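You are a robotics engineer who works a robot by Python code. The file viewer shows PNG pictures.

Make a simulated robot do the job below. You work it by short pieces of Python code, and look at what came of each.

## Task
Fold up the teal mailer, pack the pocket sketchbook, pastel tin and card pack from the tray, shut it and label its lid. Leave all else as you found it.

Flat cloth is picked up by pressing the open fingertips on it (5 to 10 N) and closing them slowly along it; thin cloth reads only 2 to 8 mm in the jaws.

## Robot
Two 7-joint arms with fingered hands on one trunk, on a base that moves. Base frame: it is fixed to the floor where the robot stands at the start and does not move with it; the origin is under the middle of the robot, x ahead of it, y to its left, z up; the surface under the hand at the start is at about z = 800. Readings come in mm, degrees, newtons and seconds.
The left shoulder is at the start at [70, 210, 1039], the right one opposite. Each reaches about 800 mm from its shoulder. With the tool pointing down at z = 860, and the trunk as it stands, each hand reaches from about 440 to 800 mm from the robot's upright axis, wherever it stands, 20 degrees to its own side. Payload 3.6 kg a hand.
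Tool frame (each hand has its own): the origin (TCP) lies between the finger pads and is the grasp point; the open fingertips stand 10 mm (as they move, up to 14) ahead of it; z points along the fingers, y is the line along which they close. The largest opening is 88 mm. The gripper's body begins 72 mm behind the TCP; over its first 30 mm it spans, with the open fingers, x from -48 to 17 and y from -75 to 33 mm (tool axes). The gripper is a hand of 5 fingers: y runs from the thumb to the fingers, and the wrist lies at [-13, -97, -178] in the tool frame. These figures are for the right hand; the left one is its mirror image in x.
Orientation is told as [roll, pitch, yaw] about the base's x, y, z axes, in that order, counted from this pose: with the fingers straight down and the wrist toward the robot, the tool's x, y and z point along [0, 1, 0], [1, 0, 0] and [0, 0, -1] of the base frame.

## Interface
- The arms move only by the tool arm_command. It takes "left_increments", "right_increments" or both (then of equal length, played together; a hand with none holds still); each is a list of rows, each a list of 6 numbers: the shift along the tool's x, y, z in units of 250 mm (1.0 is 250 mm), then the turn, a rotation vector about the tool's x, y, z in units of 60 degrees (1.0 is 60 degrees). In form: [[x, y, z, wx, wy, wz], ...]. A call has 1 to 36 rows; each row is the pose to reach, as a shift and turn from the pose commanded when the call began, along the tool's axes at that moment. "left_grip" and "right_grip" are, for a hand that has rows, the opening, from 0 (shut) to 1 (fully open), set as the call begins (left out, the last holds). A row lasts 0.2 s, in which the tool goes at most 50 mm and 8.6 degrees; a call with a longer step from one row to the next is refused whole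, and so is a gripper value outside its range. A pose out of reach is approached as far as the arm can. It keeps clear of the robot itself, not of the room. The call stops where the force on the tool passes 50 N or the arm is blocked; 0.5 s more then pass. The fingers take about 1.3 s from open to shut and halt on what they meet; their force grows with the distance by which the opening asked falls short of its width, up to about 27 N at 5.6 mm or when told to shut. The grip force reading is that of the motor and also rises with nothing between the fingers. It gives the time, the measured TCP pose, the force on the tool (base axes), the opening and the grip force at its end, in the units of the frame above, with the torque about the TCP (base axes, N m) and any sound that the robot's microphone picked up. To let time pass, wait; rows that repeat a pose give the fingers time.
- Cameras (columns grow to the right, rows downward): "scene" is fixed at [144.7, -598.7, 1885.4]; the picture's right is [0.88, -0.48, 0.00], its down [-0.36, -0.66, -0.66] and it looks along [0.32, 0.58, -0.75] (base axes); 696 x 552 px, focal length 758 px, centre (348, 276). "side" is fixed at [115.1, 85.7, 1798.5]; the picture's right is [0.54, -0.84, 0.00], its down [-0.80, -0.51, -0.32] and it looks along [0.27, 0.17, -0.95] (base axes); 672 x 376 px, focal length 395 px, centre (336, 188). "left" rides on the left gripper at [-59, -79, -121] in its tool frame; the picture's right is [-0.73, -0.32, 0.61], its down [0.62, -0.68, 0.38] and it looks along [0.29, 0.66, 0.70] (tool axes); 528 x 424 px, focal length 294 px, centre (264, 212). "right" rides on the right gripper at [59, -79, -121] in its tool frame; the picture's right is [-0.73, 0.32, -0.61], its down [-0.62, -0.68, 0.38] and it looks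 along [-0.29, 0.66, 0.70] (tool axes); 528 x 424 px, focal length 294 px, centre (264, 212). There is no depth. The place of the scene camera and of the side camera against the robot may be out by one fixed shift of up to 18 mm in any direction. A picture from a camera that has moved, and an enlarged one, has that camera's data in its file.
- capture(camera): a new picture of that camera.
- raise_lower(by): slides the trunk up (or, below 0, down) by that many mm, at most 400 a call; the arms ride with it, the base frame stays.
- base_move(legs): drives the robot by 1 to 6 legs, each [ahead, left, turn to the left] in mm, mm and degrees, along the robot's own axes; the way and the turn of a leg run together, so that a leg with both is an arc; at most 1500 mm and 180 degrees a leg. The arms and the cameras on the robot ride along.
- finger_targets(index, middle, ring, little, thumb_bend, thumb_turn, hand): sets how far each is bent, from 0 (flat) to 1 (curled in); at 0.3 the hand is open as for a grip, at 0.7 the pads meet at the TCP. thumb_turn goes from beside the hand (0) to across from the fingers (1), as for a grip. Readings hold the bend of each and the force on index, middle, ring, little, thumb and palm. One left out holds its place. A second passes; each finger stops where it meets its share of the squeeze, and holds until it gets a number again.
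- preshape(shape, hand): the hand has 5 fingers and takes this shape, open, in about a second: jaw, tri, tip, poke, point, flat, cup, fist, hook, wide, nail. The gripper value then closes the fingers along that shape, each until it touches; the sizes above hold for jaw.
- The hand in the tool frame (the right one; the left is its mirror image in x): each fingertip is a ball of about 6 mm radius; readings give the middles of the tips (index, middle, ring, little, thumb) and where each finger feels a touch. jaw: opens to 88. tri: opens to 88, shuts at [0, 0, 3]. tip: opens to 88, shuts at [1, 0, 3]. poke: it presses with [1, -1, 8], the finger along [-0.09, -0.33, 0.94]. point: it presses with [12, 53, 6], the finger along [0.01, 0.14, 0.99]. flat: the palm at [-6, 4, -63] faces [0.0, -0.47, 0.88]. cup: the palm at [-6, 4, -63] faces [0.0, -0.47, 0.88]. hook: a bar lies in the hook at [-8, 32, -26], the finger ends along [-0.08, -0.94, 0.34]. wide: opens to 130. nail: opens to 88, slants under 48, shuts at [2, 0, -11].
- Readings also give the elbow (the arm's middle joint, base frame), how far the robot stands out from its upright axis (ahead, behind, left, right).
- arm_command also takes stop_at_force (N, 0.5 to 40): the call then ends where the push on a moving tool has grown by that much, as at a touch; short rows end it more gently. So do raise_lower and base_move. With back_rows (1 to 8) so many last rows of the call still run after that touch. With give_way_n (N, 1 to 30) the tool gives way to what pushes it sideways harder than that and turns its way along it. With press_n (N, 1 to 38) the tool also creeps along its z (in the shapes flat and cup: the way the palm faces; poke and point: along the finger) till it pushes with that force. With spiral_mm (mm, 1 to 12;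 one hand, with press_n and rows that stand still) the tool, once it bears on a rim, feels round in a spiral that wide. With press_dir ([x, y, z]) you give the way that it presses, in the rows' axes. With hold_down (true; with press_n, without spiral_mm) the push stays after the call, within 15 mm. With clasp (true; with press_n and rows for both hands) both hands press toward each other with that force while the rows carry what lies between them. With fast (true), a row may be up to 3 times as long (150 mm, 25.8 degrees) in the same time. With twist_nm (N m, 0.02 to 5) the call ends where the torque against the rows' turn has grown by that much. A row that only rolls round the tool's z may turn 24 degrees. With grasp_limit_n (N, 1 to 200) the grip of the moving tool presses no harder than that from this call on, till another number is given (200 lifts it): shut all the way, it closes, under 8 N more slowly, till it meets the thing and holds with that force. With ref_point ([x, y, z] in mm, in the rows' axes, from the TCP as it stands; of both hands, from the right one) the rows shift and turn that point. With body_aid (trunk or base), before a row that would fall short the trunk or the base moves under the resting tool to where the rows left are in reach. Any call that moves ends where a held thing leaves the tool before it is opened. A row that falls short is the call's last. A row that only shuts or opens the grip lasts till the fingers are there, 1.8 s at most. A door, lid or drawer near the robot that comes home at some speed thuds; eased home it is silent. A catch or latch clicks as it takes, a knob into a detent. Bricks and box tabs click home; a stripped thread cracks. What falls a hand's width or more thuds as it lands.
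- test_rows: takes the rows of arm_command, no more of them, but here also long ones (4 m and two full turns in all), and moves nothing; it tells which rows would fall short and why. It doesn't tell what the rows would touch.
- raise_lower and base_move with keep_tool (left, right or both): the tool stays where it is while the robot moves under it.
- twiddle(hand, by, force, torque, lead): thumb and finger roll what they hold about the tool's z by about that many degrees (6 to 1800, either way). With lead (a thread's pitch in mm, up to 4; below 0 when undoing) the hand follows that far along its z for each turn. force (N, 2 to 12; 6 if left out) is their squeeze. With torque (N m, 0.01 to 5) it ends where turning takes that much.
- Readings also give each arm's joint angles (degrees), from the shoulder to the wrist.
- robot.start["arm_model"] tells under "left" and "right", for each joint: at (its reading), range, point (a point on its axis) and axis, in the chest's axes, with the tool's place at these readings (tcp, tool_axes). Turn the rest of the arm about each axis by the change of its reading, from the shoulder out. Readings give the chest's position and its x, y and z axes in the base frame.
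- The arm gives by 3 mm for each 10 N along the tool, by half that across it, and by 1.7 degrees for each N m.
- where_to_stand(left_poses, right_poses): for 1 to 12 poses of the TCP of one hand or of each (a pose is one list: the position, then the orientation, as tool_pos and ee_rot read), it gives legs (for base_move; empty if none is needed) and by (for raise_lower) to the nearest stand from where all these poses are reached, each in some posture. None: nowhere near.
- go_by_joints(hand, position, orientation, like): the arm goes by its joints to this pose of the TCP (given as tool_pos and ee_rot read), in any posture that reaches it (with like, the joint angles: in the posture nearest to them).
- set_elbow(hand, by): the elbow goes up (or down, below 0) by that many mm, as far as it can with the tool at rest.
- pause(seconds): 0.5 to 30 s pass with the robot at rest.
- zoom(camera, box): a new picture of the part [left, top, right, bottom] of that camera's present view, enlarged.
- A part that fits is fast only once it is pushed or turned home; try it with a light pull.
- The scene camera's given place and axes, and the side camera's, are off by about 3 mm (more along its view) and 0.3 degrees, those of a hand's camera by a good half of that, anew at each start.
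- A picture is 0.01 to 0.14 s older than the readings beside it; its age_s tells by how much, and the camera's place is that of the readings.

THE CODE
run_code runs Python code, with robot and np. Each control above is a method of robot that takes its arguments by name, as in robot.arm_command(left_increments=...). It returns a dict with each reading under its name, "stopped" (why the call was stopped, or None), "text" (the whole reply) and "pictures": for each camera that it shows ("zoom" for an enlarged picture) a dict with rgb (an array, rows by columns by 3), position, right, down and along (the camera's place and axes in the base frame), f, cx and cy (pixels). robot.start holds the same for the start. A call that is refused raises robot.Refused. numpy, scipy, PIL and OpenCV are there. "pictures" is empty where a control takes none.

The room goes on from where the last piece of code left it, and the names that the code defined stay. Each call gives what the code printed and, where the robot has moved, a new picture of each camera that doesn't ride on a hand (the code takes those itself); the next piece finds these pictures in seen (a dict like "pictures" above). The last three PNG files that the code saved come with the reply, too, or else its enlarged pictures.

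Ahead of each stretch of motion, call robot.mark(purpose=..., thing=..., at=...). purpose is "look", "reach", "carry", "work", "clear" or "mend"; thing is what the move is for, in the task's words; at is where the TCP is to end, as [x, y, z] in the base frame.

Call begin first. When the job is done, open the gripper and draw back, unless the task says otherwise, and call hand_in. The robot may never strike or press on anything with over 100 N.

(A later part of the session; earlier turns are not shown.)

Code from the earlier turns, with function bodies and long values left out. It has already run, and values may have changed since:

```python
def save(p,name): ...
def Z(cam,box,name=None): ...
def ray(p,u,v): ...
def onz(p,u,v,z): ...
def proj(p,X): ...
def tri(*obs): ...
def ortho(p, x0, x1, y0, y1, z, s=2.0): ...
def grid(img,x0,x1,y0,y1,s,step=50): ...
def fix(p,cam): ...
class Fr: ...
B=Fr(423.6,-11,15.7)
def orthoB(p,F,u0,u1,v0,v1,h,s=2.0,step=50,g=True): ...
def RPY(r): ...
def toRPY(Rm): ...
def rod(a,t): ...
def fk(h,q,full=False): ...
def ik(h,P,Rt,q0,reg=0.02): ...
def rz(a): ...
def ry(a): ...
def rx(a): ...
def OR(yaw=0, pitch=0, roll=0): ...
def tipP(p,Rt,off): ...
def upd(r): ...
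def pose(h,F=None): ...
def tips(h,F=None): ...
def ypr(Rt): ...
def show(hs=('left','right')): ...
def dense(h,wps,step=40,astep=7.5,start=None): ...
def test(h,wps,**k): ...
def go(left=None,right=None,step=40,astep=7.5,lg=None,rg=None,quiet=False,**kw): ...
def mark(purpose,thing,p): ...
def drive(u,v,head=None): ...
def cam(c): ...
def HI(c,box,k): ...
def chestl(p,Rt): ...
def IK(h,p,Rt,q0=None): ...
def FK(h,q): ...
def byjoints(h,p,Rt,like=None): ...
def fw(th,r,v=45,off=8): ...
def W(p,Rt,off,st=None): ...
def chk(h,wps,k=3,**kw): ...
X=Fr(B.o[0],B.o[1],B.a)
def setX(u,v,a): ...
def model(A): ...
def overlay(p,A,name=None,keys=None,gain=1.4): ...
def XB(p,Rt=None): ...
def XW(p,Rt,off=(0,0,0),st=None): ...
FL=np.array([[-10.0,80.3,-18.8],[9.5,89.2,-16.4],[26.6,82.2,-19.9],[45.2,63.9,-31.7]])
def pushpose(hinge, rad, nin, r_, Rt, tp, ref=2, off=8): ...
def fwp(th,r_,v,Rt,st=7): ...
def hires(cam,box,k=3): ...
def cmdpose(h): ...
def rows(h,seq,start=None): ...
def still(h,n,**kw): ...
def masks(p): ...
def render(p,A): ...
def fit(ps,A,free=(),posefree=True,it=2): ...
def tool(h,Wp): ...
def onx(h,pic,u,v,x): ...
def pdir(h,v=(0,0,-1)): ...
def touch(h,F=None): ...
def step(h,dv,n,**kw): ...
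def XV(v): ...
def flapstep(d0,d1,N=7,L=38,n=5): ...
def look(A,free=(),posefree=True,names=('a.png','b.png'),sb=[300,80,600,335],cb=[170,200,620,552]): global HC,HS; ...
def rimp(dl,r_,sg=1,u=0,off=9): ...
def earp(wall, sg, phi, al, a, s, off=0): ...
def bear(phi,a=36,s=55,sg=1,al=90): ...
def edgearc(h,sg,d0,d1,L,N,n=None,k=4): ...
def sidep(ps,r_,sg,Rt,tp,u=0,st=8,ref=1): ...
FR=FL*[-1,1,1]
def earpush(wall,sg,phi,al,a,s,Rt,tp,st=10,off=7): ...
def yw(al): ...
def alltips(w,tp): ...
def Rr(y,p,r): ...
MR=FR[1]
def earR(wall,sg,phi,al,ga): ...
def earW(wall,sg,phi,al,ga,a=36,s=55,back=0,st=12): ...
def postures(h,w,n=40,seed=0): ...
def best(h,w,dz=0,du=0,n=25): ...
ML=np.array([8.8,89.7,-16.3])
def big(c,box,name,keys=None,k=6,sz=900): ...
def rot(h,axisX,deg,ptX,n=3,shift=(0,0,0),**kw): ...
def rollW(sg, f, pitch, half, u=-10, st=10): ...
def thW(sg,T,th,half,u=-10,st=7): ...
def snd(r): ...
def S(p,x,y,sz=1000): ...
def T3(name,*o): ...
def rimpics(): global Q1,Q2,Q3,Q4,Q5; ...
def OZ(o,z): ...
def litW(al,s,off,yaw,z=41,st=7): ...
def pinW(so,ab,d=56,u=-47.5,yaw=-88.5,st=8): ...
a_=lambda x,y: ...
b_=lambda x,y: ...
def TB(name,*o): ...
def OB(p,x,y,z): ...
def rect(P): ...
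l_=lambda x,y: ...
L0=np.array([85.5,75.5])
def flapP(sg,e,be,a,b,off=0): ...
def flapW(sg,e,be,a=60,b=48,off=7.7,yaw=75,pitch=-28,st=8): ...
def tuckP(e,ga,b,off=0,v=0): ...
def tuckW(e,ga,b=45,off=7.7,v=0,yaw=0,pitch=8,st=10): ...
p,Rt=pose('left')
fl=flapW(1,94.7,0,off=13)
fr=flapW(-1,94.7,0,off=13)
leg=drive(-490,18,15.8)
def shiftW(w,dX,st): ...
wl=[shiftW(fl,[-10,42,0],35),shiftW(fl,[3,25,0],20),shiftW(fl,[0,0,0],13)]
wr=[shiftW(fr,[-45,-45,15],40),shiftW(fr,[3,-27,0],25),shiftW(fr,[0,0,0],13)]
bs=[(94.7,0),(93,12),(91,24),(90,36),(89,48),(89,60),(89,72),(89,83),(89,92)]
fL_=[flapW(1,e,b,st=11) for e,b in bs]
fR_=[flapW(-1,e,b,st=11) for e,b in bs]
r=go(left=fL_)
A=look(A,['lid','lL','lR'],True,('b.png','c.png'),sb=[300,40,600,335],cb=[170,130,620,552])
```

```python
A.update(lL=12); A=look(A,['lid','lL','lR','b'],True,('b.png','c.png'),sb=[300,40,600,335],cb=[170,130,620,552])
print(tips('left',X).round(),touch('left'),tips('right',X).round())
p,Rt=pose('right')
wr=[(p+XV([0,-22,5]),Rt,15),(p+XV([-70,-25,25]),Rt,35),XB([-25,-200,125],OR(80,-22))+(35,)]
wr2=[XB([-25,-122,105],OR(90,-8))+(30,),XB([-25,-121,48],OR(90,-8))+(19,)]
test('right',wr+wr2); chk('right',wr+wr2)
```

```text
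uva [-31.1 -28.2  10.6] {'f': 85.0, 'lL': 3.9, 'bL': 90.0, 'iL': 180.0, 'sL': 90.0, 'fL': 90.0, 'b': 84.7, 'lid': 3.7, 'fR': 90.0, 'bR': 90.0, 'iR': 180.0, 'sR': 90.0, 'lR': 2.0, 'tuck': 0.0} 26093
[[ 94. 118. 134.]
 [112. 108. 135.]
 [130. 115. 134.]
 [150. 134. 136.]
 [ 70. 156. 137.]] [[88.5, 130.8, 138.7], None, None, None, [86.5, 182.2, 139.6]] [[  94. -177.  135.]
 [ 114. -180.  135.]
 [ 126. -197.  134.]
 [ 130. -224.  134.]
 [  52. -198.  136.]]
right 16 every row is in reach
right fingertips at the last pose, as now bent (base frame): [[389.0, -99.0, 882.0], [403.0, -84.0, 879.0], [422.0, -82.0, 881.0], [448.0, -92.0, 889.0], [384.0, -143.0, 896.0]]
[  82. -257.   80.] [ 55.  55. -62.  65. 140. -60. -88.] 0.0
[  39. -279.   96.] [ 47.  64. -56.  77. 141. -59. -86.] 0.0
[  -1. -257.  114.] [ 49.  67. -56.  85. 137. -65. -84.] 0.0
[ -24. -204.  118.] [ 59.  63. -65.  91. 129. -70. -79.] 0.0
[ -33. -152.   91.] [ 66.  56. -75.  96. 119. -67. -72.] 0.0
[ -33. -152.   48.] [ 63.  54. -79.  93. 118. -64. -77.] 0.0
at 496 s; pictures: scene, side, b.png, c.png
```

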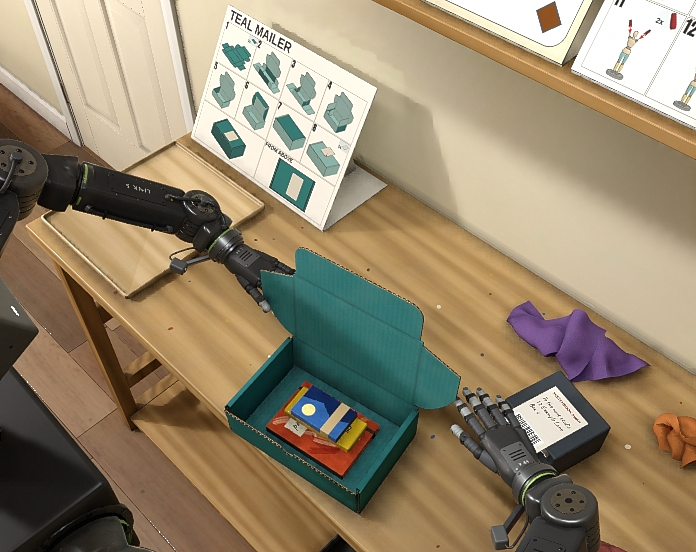

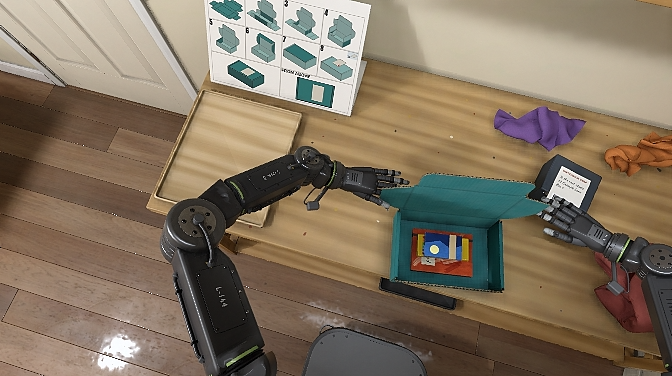

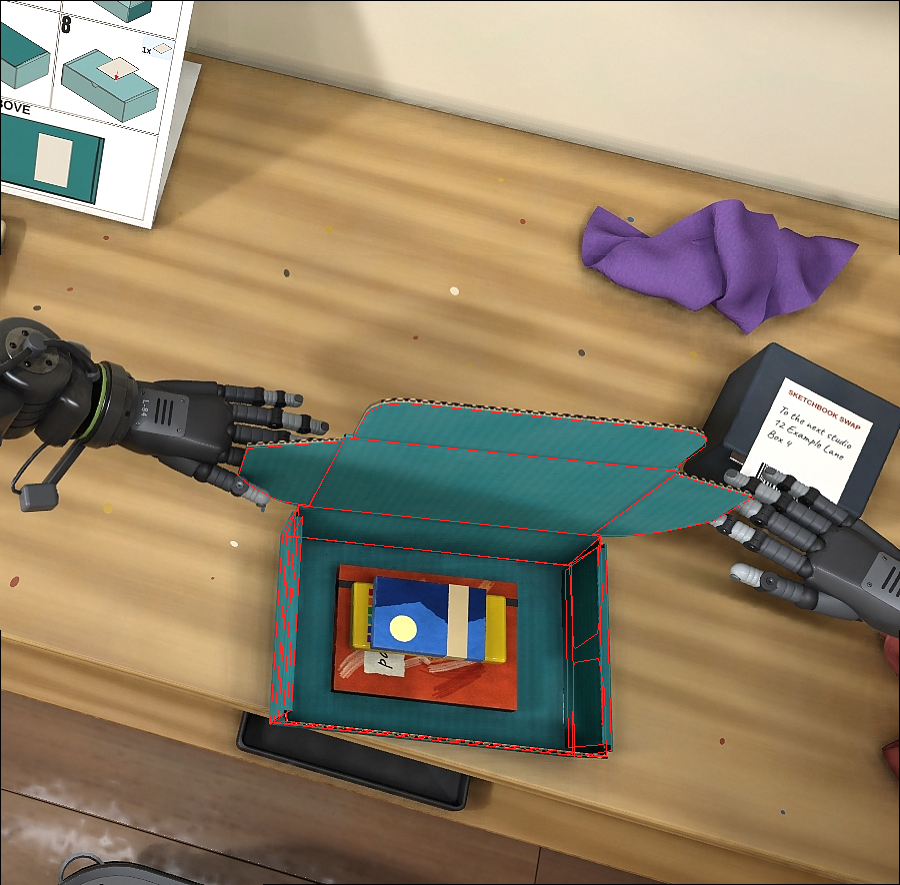

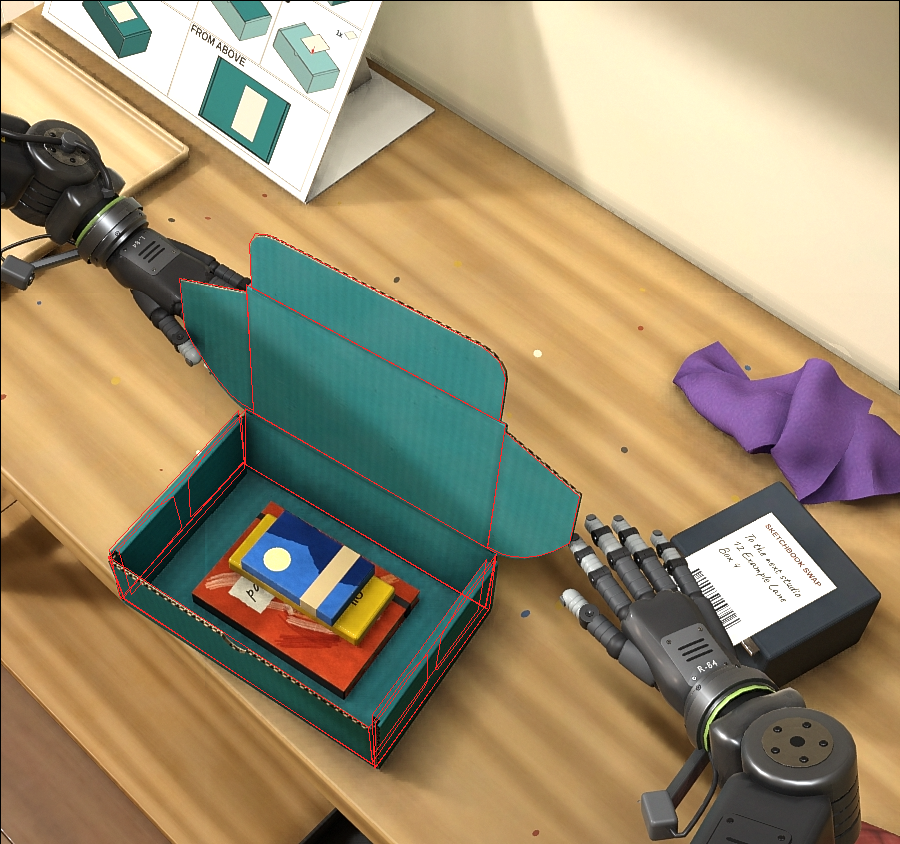

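```python
pl,Rl=pose('left'); fdir=Rl@np.array([0,0.883,0.469])
mark('mend','teal mailer',XB([-25,-121,30]))
r=go(right=wr,left=[(pl-fdir*25+XV([3,0,0]),Rl,12),(pl-fdir*85+XV([10,0,0]),Rl,20)]); snd(r)
r=upd(robot.preshape(shape='jaw',hand='right'))
wr2=[XB([-25,-122,108],OR(90,-8))+(25,),XB([-25,-122,30],OR(90,-8))+(20,)]
r=go(right=wr2,rg=0.38); print(tips('right',X).round(),touch('right'))
r=still('right',1,right_grip=0,grasp_limit_n=22); print(tips('right',X).round(),touch('right'))
A=look(A,['lid','lL','lR'],True,('b.png','c.png'),sb=[300,40,600,335],cb=[170,130,620,552]); print(tips('left',X).round())
```

```text
t 498.4 stopped: None
left tcp [ 35.4 251.8  77.1] ypr [-81.2 -28.   -0.1] F [ 0.6 -0.1  0.8] gap 0.1 ff [0.0, 0.0, 0.0, 0.0, 0.0, 0.1] q [  92   55 -125   76    1   56   66]
right tcp [ -17.7 -229.6  126.1] ypr [ 90.4 -22.2   0. ] F [ 0.   0.1 -0.7] gap 0.0 ff [0.0, 0.0, 0.0, 0.1, 0.0, 0.1] q [ 61  67 -69  88 139 -70 -86]
SOUND: []
t 501.6 stopped: None
right tcp [ -35.4 -151.3   31. ] ypr [101.1  -7.9  -0.2] F [-0.3 -0.2  0.5] gap 33.0 ff [0.0, 0.1, 0.0, 0.0, 0.0, 0.2] q [ 60  54 -78  92 117 -63 -79]
[[ -32.  -97.   30.]
 [ -18.  -98.   30.]
 [  -5.  -96.   34.]
 [   9.  -96.   45.]
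 [ -27. -143.   26.]] []
t 503.8 stopped: None
right tcp [ -35.4 -151.1   31.1] ypr [101.1  -7.7  -0.3] F [ 0.1  0.2 -0.2] gap 3.1 ff [11.9, 5.5, 2.9, 2.1, 21.2, 0.0] q [ 60  54 -78  92 117 -63 -79]
[[ -31. -114.   29.]
 [ -20. -113.   30.]
 [  -5. -111.   32.]
 [   9. -112.   42.]
 [ -27. -130.   28.]] [[-31.9, -116.6, 28.3], [-19.5, -116.6, 28.3], [-3.8, -116.1, 31.4], [8.5, -117.5, 42.3], [-27.2, -125.3, 27.7]]
uva [-29.9 -30.7  11. ] {'f': 85.0, 'lL': 1.5, 'bL': 90.0, 'iL': 180.0, 'sL': 90.0, 'fL': 90.0, 'b': 84.7, 'lid': 1.9, 'fR': 90.0, 'bR': 90.0, 'iR': 180.0, 'sR': 90.0, 'lR': 3.0, 'tuck': 0.0} 26484
[[107. 203. 133.]
 [125. 194. 133.]
 [142. 201. 132.]
 [163. 220. 135.]
 [ 83. 242. 135.]]
at 504 s; pictures: scene, side, b.png, c.png
```

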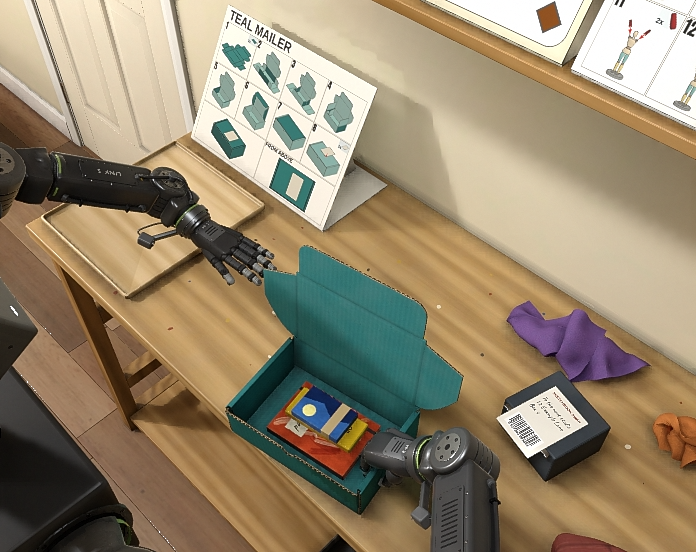

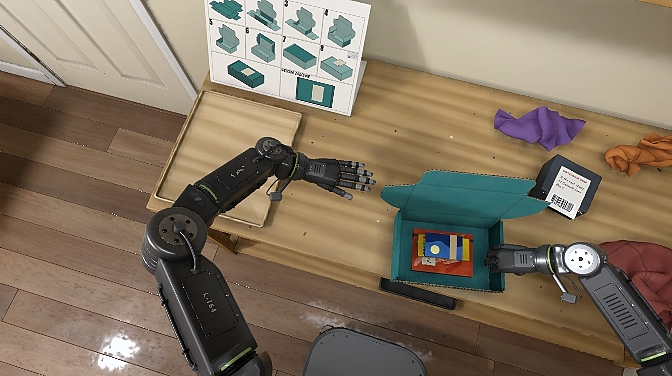

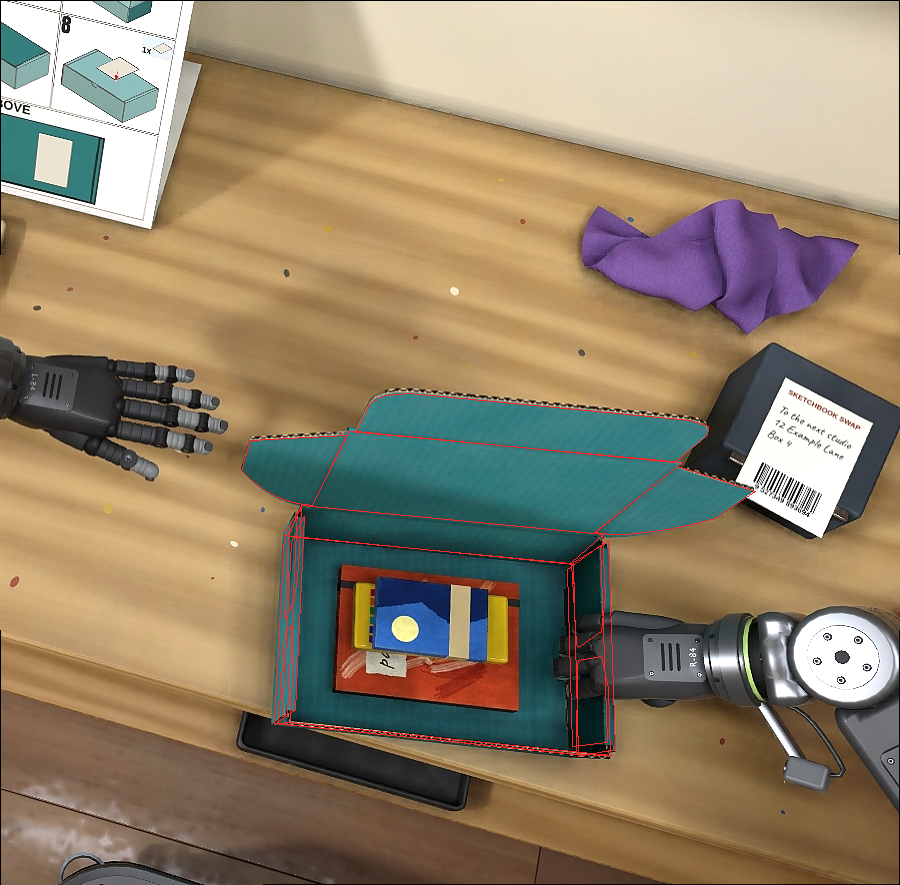

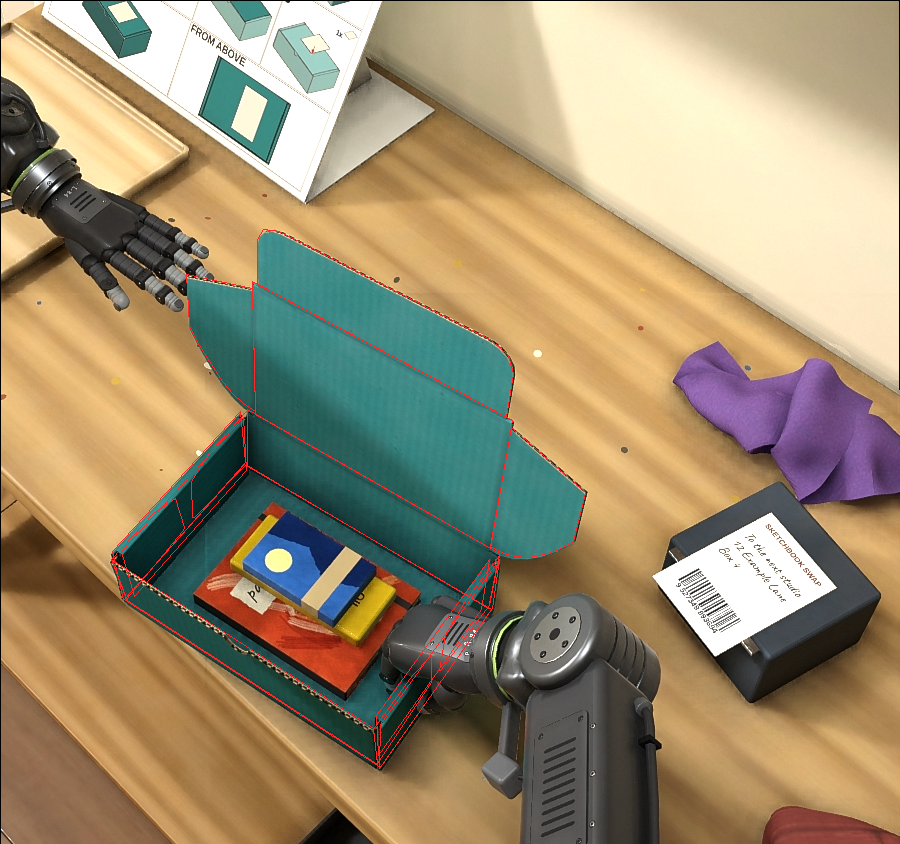

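```python
pr,Rr_=pose('right',X); setX(5,-15,0.0)
fl=flapW(1,93.5,0,a=62,b=52,off=12)
mark('mend','teal mailer',XB(pr))
r=go(right=[XB(pr,Rr_)+(5,)],left=[shiftW(fl,[3,32,0],12)],astep=1.6); snd(r)
r=step('right',(0,0,-8),6,press_n=28,hold_down=True,press_dir=pdir('right'),grasp_limit_n=14); snd(r); print(tips('right',X).round(),touch('right'))
A=look(A,['lid','lL','lR','b'],True,('b.png','c.png'),sb=[300,40,600,335],cb=[170,130,620,552]); print(tips('left',X).round())
```

```text
t 505.7 stopped: None
left tcp [101.6 246.9  84. ] ypr [-74.7 -28.2   0. ] F [ 0.9 -0.2  0.7] gap 0.1 ff [0.0, 0.1, 0.0, 0.1, 0.0, 0.1] q [  88   46 -122   61    4   56   70]
right tcp [ -23.9 -133.3   30.5] ypr [90.2 -7.6 -0. ] F [-1.2 -0.5  0. ] gap 3.6 ff [11.6, 4.9, 2.8, 1.1, 21.2, 0.0] q [ 60  54 -78  96 112 -54 -66]
SOUND: []
t 507.3 stopped: None
right tcp [ -21.6 -134.2   23.8] ypr [90.2 -7.8 -0.7] F [-1.1 -3.2 24.4] gap 6.3 ff [8.9, 4.8, 2.4, 1.6, 21.2, 0.0] q [ 59  54 -78  94 112 -53 -67]
SOUND: []
[[ -31. -112.   22.]
 [ -19. -112.   23.]
 [  -3. -112.   26.]
 [   9. -111.   36.]
 [ -27. -128.   20.]] [[-31.4, -116.0, 21.1], [-17.7, -115.1, 22.4], [-2.3, -115.6, 25.0], [9.8, -115.3, 35.7], [-26.2, -125.6, 21.3]]
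uva [  5.4 -15.2   0.1] {'f': 85.0, 'lL': 2.1, 'bL': 90.0, 'iL': 180.0, 'sL': 90.0, 'fL': 90.0, 'b': 84.2, 'lid': 1.9, 'fR': 90.0, 'bR': 90.0, 'iR': 180.0, 'sR': 90.0, 'lR': 2.8, 'tuck': 0.0} 25310
[[104. 199. 141.]
 [124. 195. 140.]
 [139. 207. 140.]
 [152. 231. 142.]
 [ 70. 229. 142.]]
at 507 s; pictures: scene, side, b.png, c.png
```

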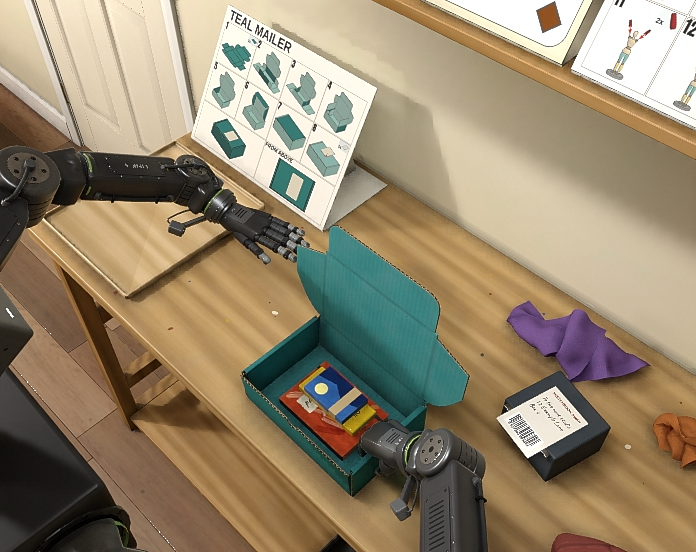

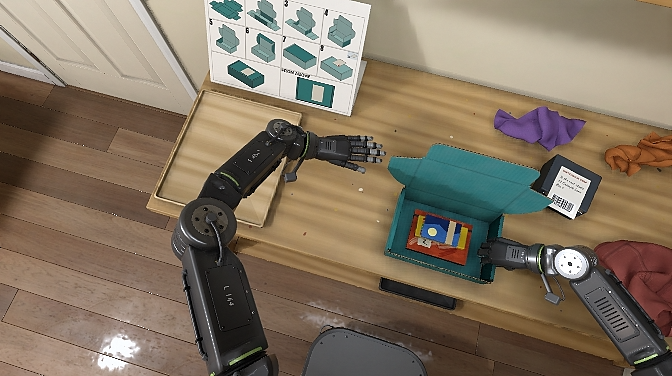

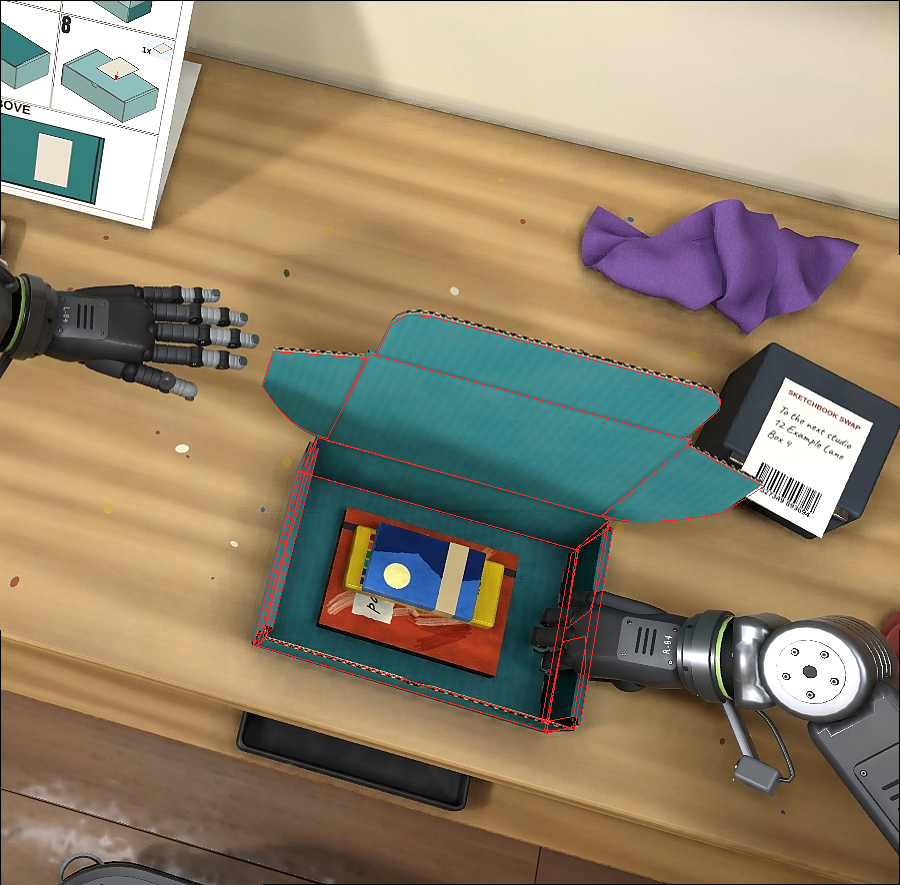

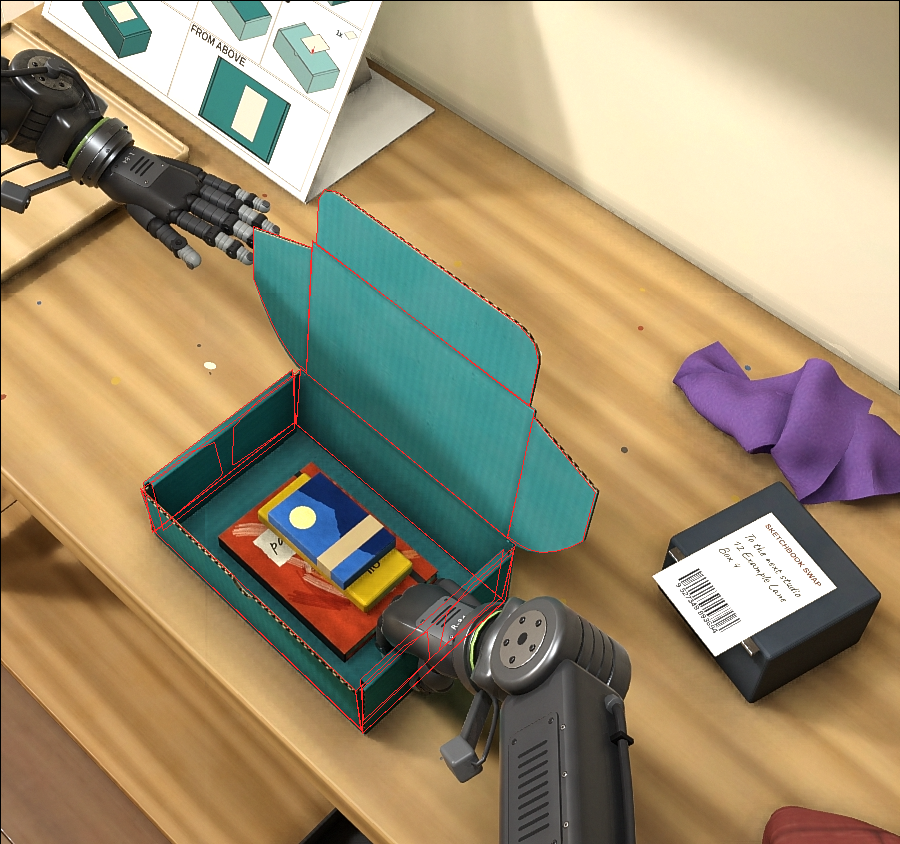

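```python
wl=[flapW(1,94,0,a=58,b=50,off=12,st=13)]+[flapW(1,e,b,a=58,b=50,st=9) for e,b in ((93,6),(92,18),(91,31),(90,45))]
mark('work','teal mailer left lid flap',flapW(1,89,120,a=58,b=50)[0])
r=go(left=wl); snd(r); show(('right',)); print(tips('left',X).round(),touch('left'))
A.update(lL=40,lid=6); A=look(A,['lid','lL'],True,('b.png','c.png'),sb=[300,40,600,335],cb=[170,130,620,552])
```

```text
t 510.2 stopped: None
left tcp [ 54.1 203.   78.7] ypr [-74.7 -28.2  -0.2] F [ 3.3  1.4 -0.2] gap 0.1 ff [3.0, 0.0, 0.0, 0.0, 0.0, 0.0] q [  91   51 -124   81    4   42   69]
SOUND: []
t 510.2 stopped: None
right tcp [ -21.3 -132.5   15.7] ypr [90.1 -7.7 -0.7] F [-2.4 -4.4 24.5] gap 6.1 ff [8.7, 4.0, 2.1, 2.4, 21.2, 0.0] q [ 58  53 -78  93 112 -53 -69]
[[ 56. 155. 135.]
 [ 76. 152. 135.]
 [ 91. 164. 134.]
 [105. 189. 137.]
 [ 22. 186. 137.]] [[53.7, 150.3, 138.1], None, None, None, None]
uva [  4.1 -14.7   0.5] {'f': 85.0, 'lL': 42.2, 'bL': 90.0, 'iL': 180.0, 'sL': 90.0, 'fL': 90.0, 'b': 84.2, 'lid': 8.2, 'fR': 90.0, 'bR': 90.0, 'iR': 180.0, 'sR': 90.0, 'lR': 2.8, 'tuck': 0.0} 25289
at 510 s; pictures: scene, side, b.png, c.png
```

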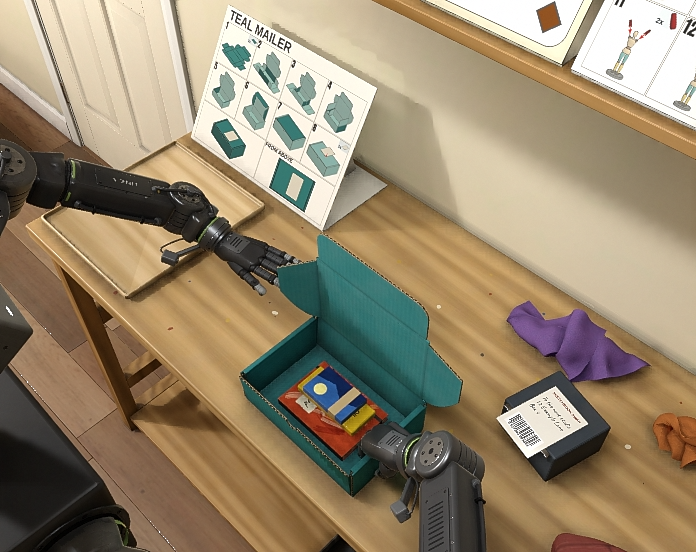

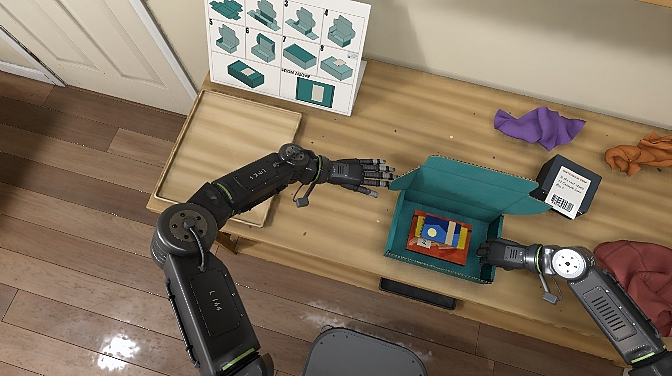

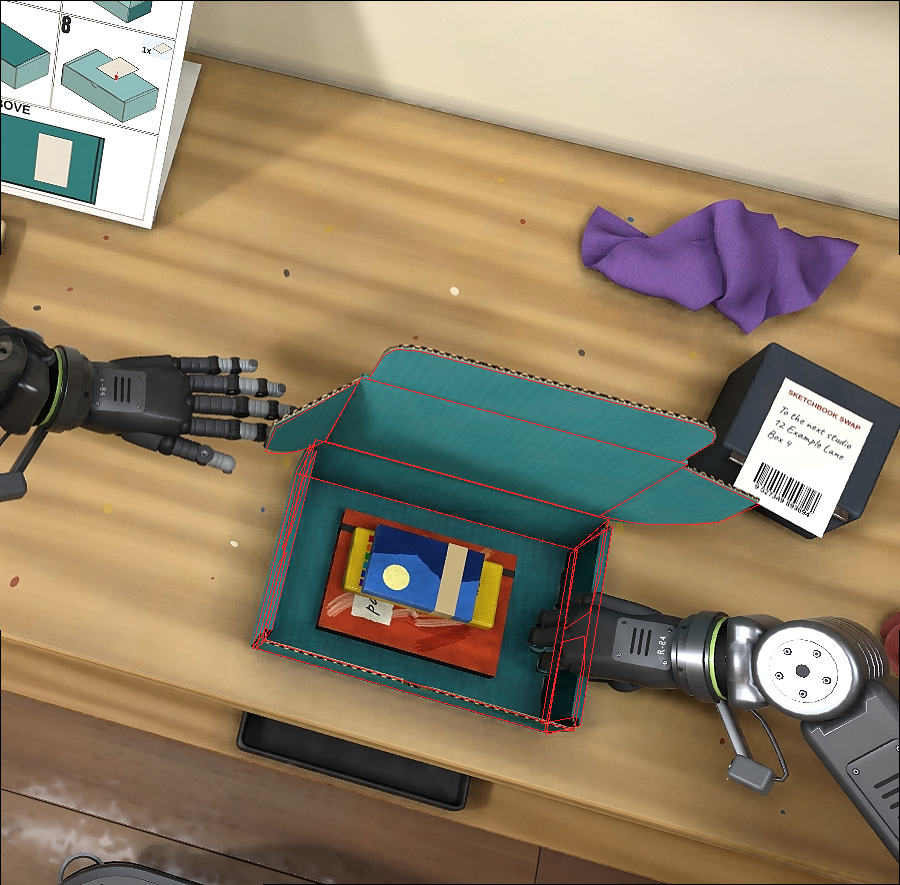

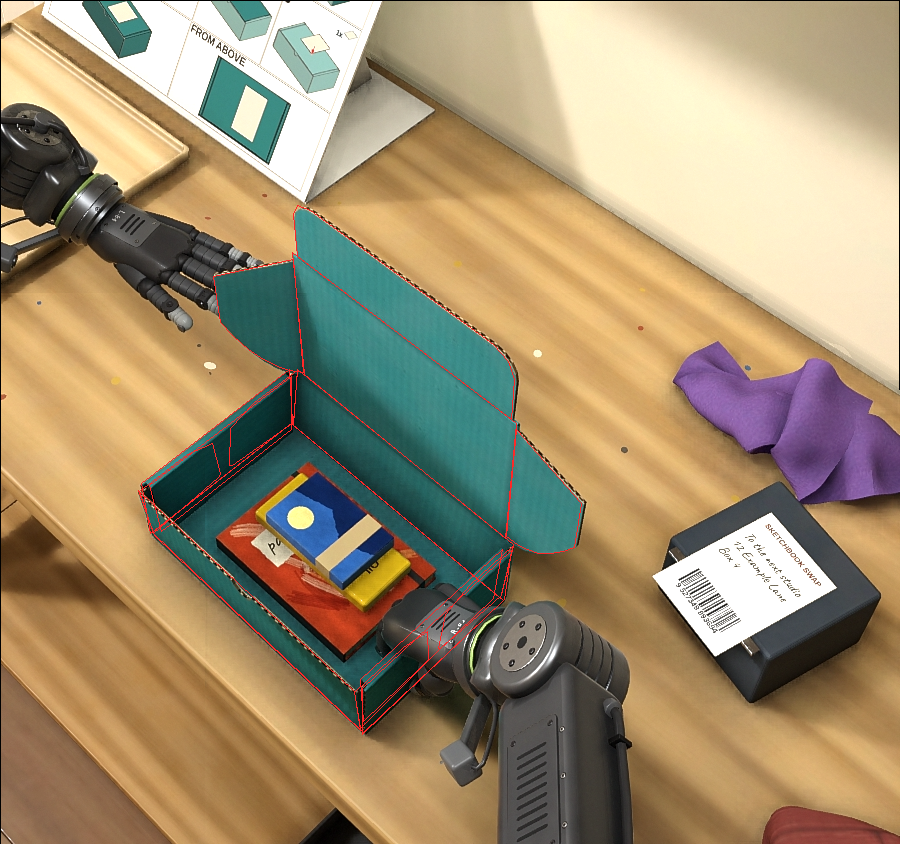

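```python
wl=[flapW(1,e,b,a=58,b=bb,st=10) for e,b,bb in ((88,58,50),(88,72,48),(89,85,44),(91,98,42),(92,112,42))]
r=go(left=wl); snd(r); print(tips('left',X).round(),touch('left'))
A.update(lL=110,lid=3); A=look(A,['lid','lL'],True,('b.png','c.png'),sb=[300,40,600,335],cb=[170,130,620,552])
p,Rt=pose('left')
r=go(left=[(p+XV([2,45,0]),Rt,15),(p+XV([-5,85,0]),Rt,25)]); snd(r)
A.update(lL=65); A=look(A,['lid','lL'],True,('b.png','c.png'),sb=[300,40,600,335],cb=[170,130,620,552])
```

```text
t 512.7 stopped: None
left tcp [ 19.1 155.7  79.5] ypr [-74.8 -28.3   0.2] F [ 0.   1.2 -0.7] gap 80.5 ff [0.0, 1.9, 0.0, 0.1, 0.0, 0.0] q [  91   53 -123   94    4   30   68]
SOUND: []
[[ 22. 108. 137.]
 [ 41. 104. 137.]
 [ 58. 116. 135.]
 [ 72. 140. 138.]
 [-11. 139. 138.]] [None, [46.4, 98.5, 137.2], None, None, None]
uva [  3.7 -14.    0.8] {'f': 85.0, 'lL': 114.8, 'bL': 90.0, 'iL': 180.0, 'sL': 90.0, 'fL': 90.0, 'b': 84.2, 'lid': 3.1, 'fR': 90.0, 'bR': 90.0, 'iR': 180.0, 'sR': 90.0, 'lR': 2.8, 'tuck': 0.0} 25323
t 515.3 stopped: None
left tcp [ 14.5 238.5  80.1] ypr [-75.  -28.    0.4] F [ 0.7 -1.2  0.1] gap 80.5 ff [0.0, 0.1, 0.1, 0.0, 0.0, 0.0] q [  92   61 -125   88    0   43   68]
SOUND: []
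uva [  4.1 -13.6   0.8] {'f': 85.0, 'lL': 57.9, 'bL': 90.0, 'iL': 180.0, 'sL': 90.0, 'fL': 90.0, 'b': 84.2, 'lid': 1.8, 'fR': 90.0, 'bR': 90.0, 'iR': 180.0, 'sR': 90.0, 'lR': 2.8, 'tuck': 0.0} 25466
at 515 s; pictures: scene, side, b.png, c.png
```

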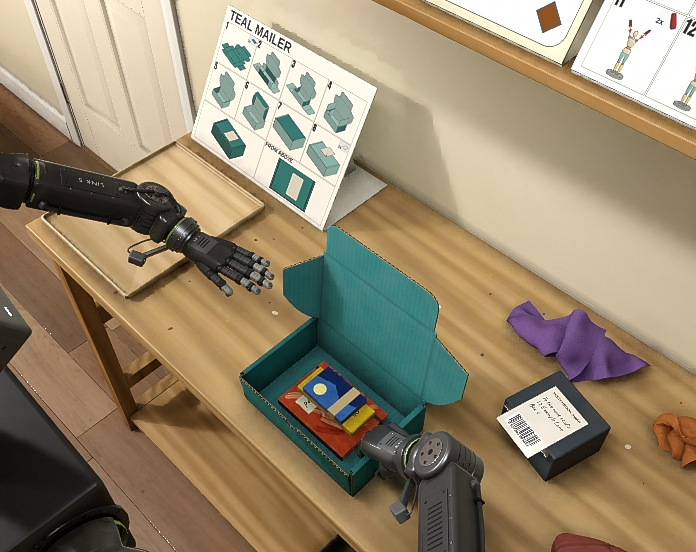

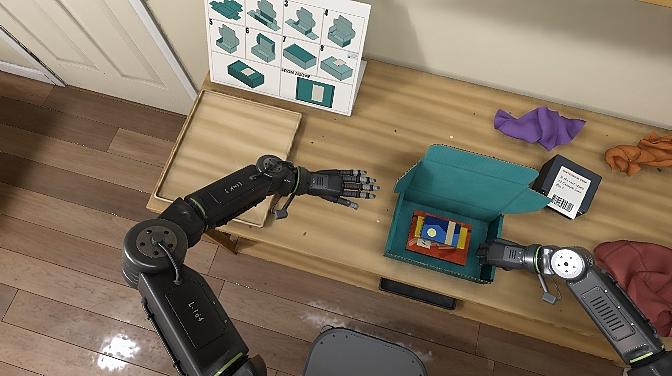

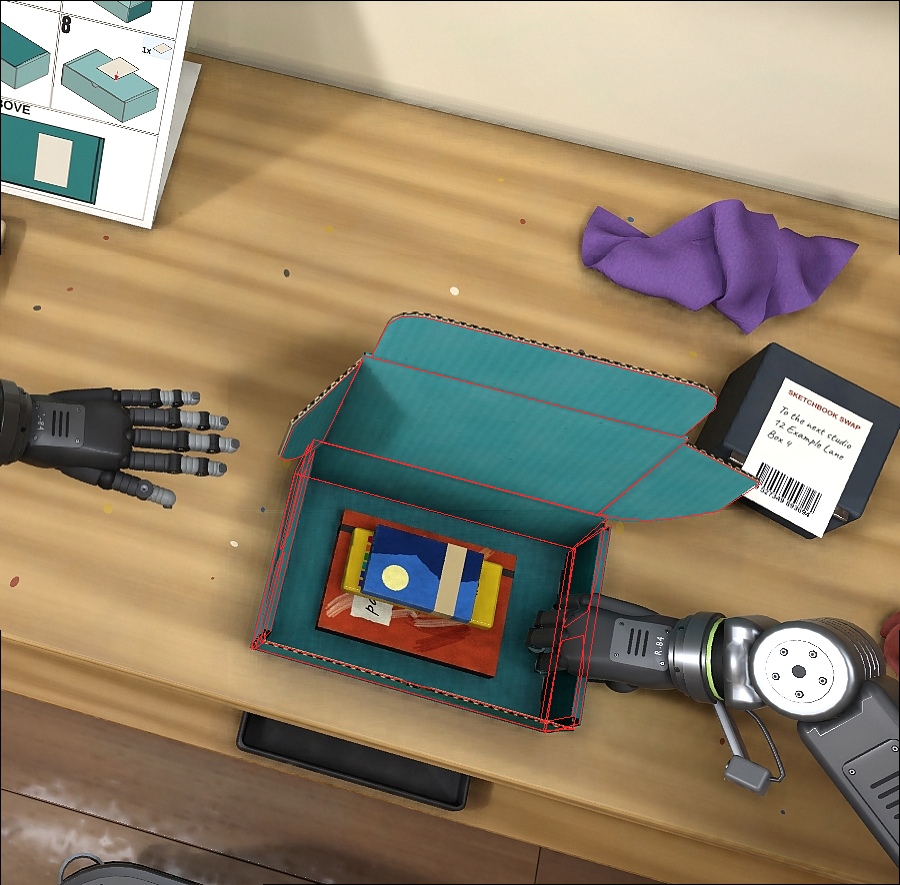

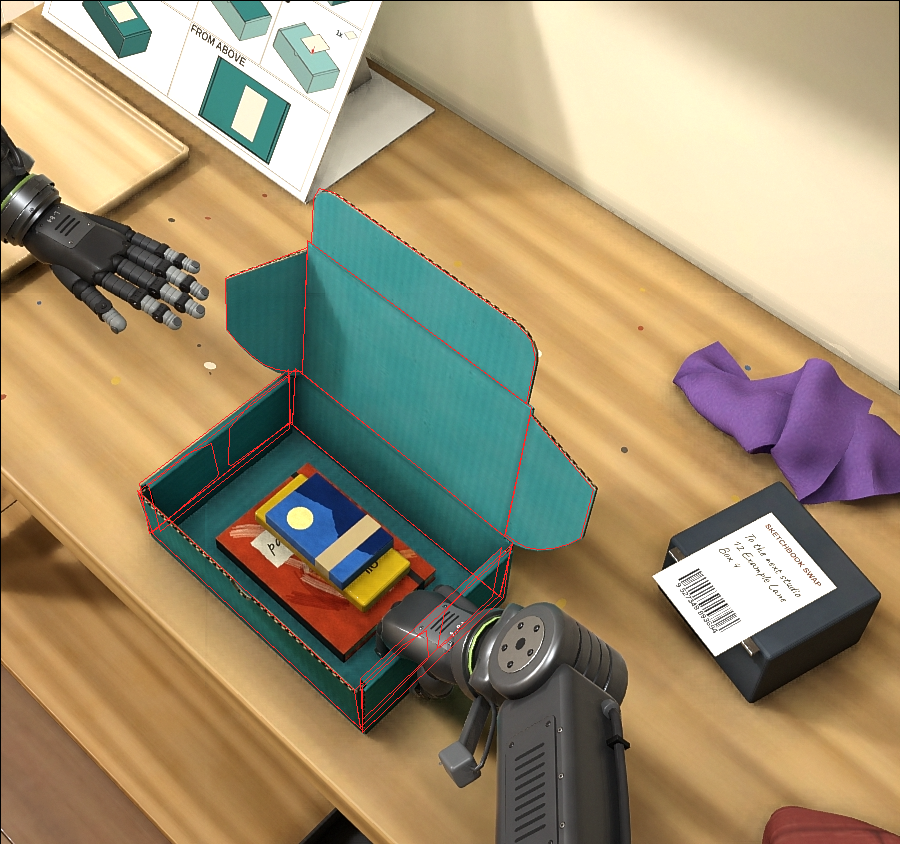

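```python
PALM=np.array([6,4,-63.])
Rh=OR(-82,-28)
wl=[XW([-35,255,120],Rh,PALM,st=25),XW([-35,140,98],Rh,PALM,st=35),XW([-35,121,84],Rh,PALM,st=12)]
test('left',wl)
mark('reach','teal mailer left wall',wl[-1][0])
r=go(left=wl); snd(r)
r=still('left',7,press_n=30,hold_down=True,press_dir=pdir('left')); print(tips('left',X).round(),touch('left'))
A=look(A,['lid','lL'],True,('b.png','c.png'),sb=[300,40,600,335],cb=[170,130,620,552])
```

```text
left 9 every row is in reach
left fingertips at the last pose, as now bent (base frame): [[385.0, -2.0, 882.0], [407.0, -3.0, 881.0], [420.0, 12.0, 881.0], [429.0, 39.0, 883.0], [348.0, 23.0, 883.0]]
t 517.5 stopped: None
left tcp [-34.1  80.6  26.4] ypr [-80.9 -27.7  -0.5] F [-0.4  1.2  1.8] gap 80.5 ff [0.0, 0.1, 0.1, 0.0, 1.6, 0.0] q [  80   46 -118   98    1   22   63]
SOUND: []
t 519.6 stopped: None
left tcp [-35.6  81.5  22.6] ypr [-80.8 -26.8  -0.9] F [-0.1  0.2 30.4] gap 80.5 ff [0.0, 0.0, 0.0, 0.1, 29.9, 0.0] q [  80   46 -119   97    1   22   64]
[[-39.  32.  78.]
 [-17.  25.  77.]
 [ -2.  35.  76.]
 [ 14.  58.  79.]
 [-68.  66.  81.]] [None, None, None, None, [-59.0, 118.7, 75.7]]
uva [  3.7 -14.1   0.7] {'f': 85.0, 'lL': 57.2, 'bL': 90.0, 'iL': 180.0, 'sL': 90.0, 'fL': 90.0, 'b': 84.2, 'lid': 1.8, 'fR': 90.0, 'bR': 90.0, 'iR': 180.0, 'sR': 90.0, 'lR': 2.8, 'tuck': 0.0} 22662
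at 520 s; pictures: scene, side, b.png, c.png
```

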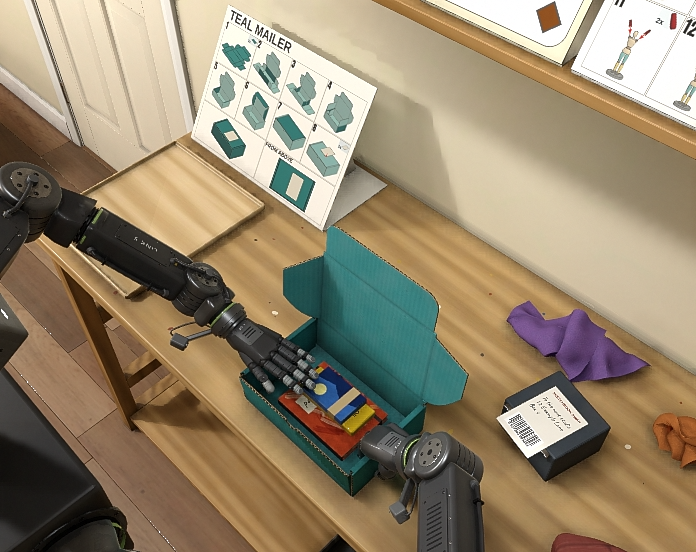

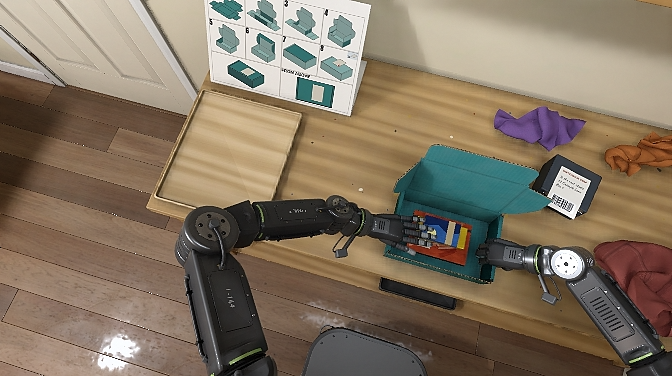

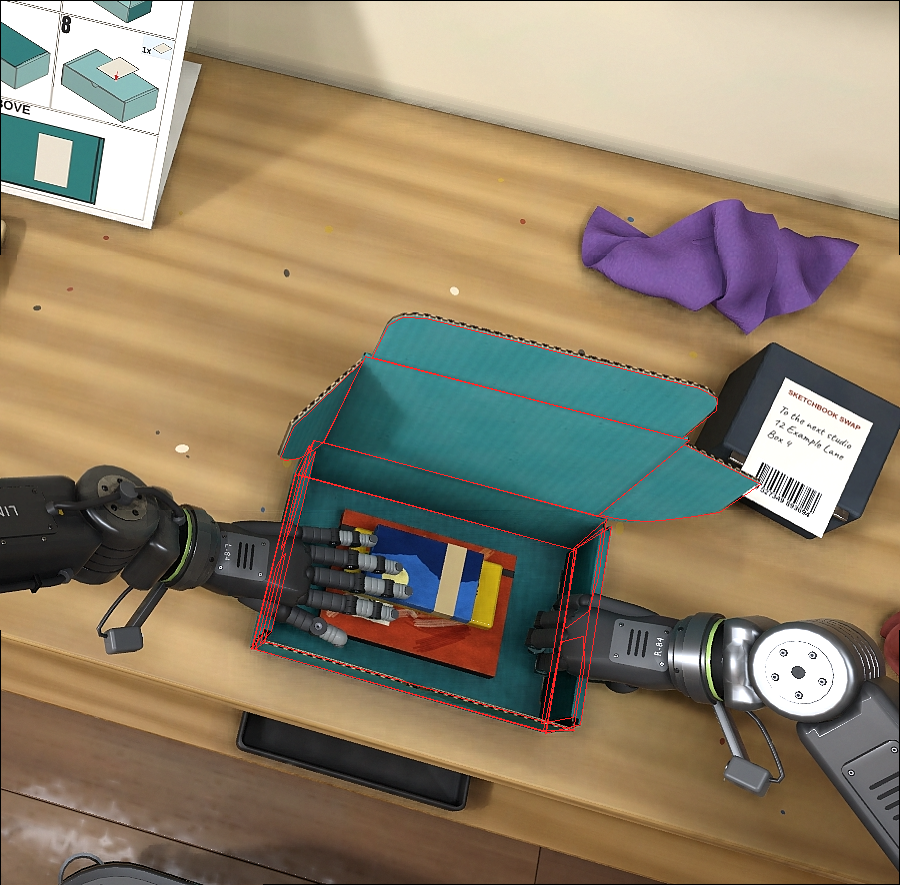

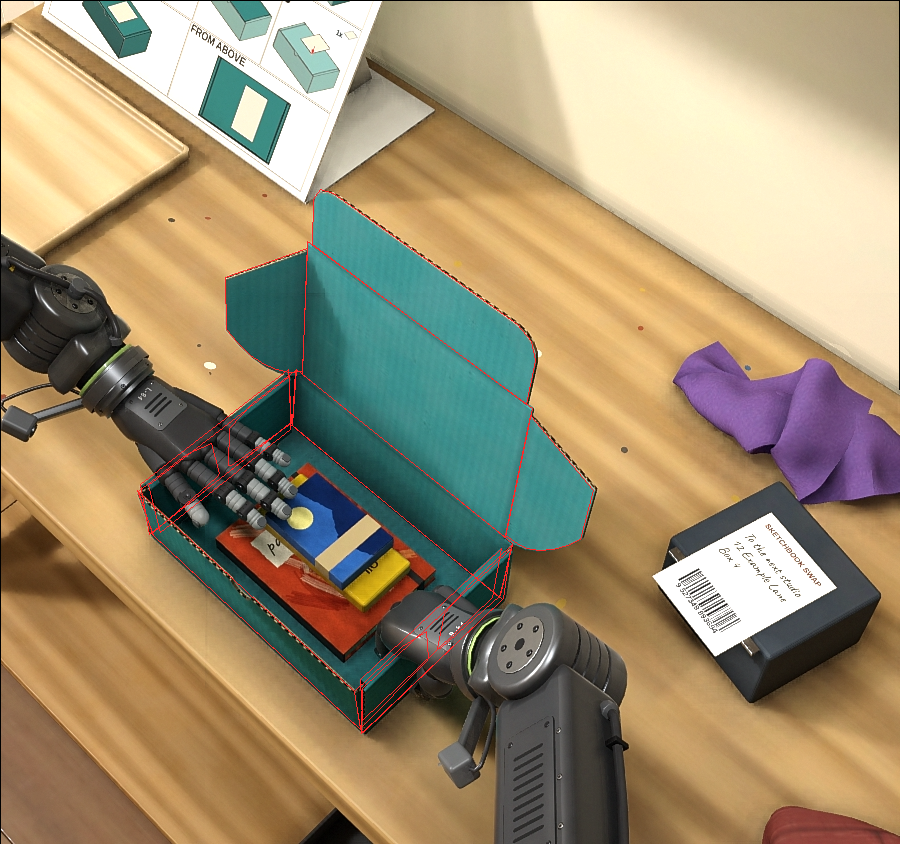

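```python
import inspect
print(FL,FR,ML,MR,PALM,L0,X.uva,A)
show()
```

```text
[[-10.   80.3 -18.8]
 [  9.5  89.2 -16.4]
 [ 26.6  82.2 -19.9]
 [ 45.2  63.9 -31.7]] [[ 10.   80.3 -18.8]
 [ -9.5  89.2 -16.4]
 [-26.6  82.2 -19.9]
 [-45.2  63.9 -31.7]] [  8.8  89.7 -16.3] [ -9.5  89.2 -16.4] [  6.   4. -63.] [85.5 75.5] (np.float64(3.6741198554919734), np.float64(-14.123573588830034), np.float64(0.7042294680395138)) {'f': 85, 'lL': np.float64(57.20887564227553), 'bL': 90, 'iL': 180, 'sL': 90, 'fL': 90, 'b': np.float64(84.16383949533898), 'lid': np.float64(1.7868797917920558), 'fR': 90, 'bR': 90, 'iR': 180, 'sR': 90, 'lR': np.float64(2.757300518557494), 'tuck': 0}
t 519.6 stopped: None
left tcp [-35.6  81.5  22.6] ypr [-80.8 -26.8  -0.9] F [-0.1  0.2 30.4] gap 80.5 ff [0.0, 0.0, 0.0, 0.1, 29.9, 0.0] q [  80   46 -119   97    1   22   64]
right tcp [ -21.9 -133.2   12.1] ypr [90.1 -7.5 -0.9] F [ 1.9  0.7 28.6] gap 6.0 ff [8.8, 4.0, 2.0, 3.5, 19.7, 6.4] q [ 58  52 -78  92 112 -53 -69]
at 520 s; pictures: none, as the robot has not moved
```

```python
p=cam('scene'); save(p,'a.png')
A=look(A,('lid','lL','lR'),True,('b.png','c.png'),sb=[300,40,600,335],cb=[170,130,620,552]); print(X.uva,A)
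```

```text
uva [  3.7 -14.1   0.7] {'f': 85.0, 'lL': 57.2, 'bL': 90.0, 'iL': 180.0, 'sL': 90.0, 'fL': 90.0, 'b': 84.2, 'lid': 1.8, 'fR': 90.0, 'bR': 90.0, 'iR': 180.0, 'sR': 90.0, 'lR': 2.8, 'tuck': 0.0} 22659
(np.float64(3.674333558642097), np.float64(-14.122582682713734), np.float64(0.7035283352761752)) {'f': 85, 'lL': np.float64(57.200608672511635), 'bL': 90, 'iL': 180, 'sL': 90, 'fL': 90, 'b': np.float64(84.16383949533898), 'lid': np.float64(1.7873178411089636), 'fR': 90, 'bR': 90, 'iR': 180, 'sR': 90, 'lR': np.float64(2.7567707441549034), 'tuck': 0}
at 520 s; pictures: a.png, b.png, c.png
```

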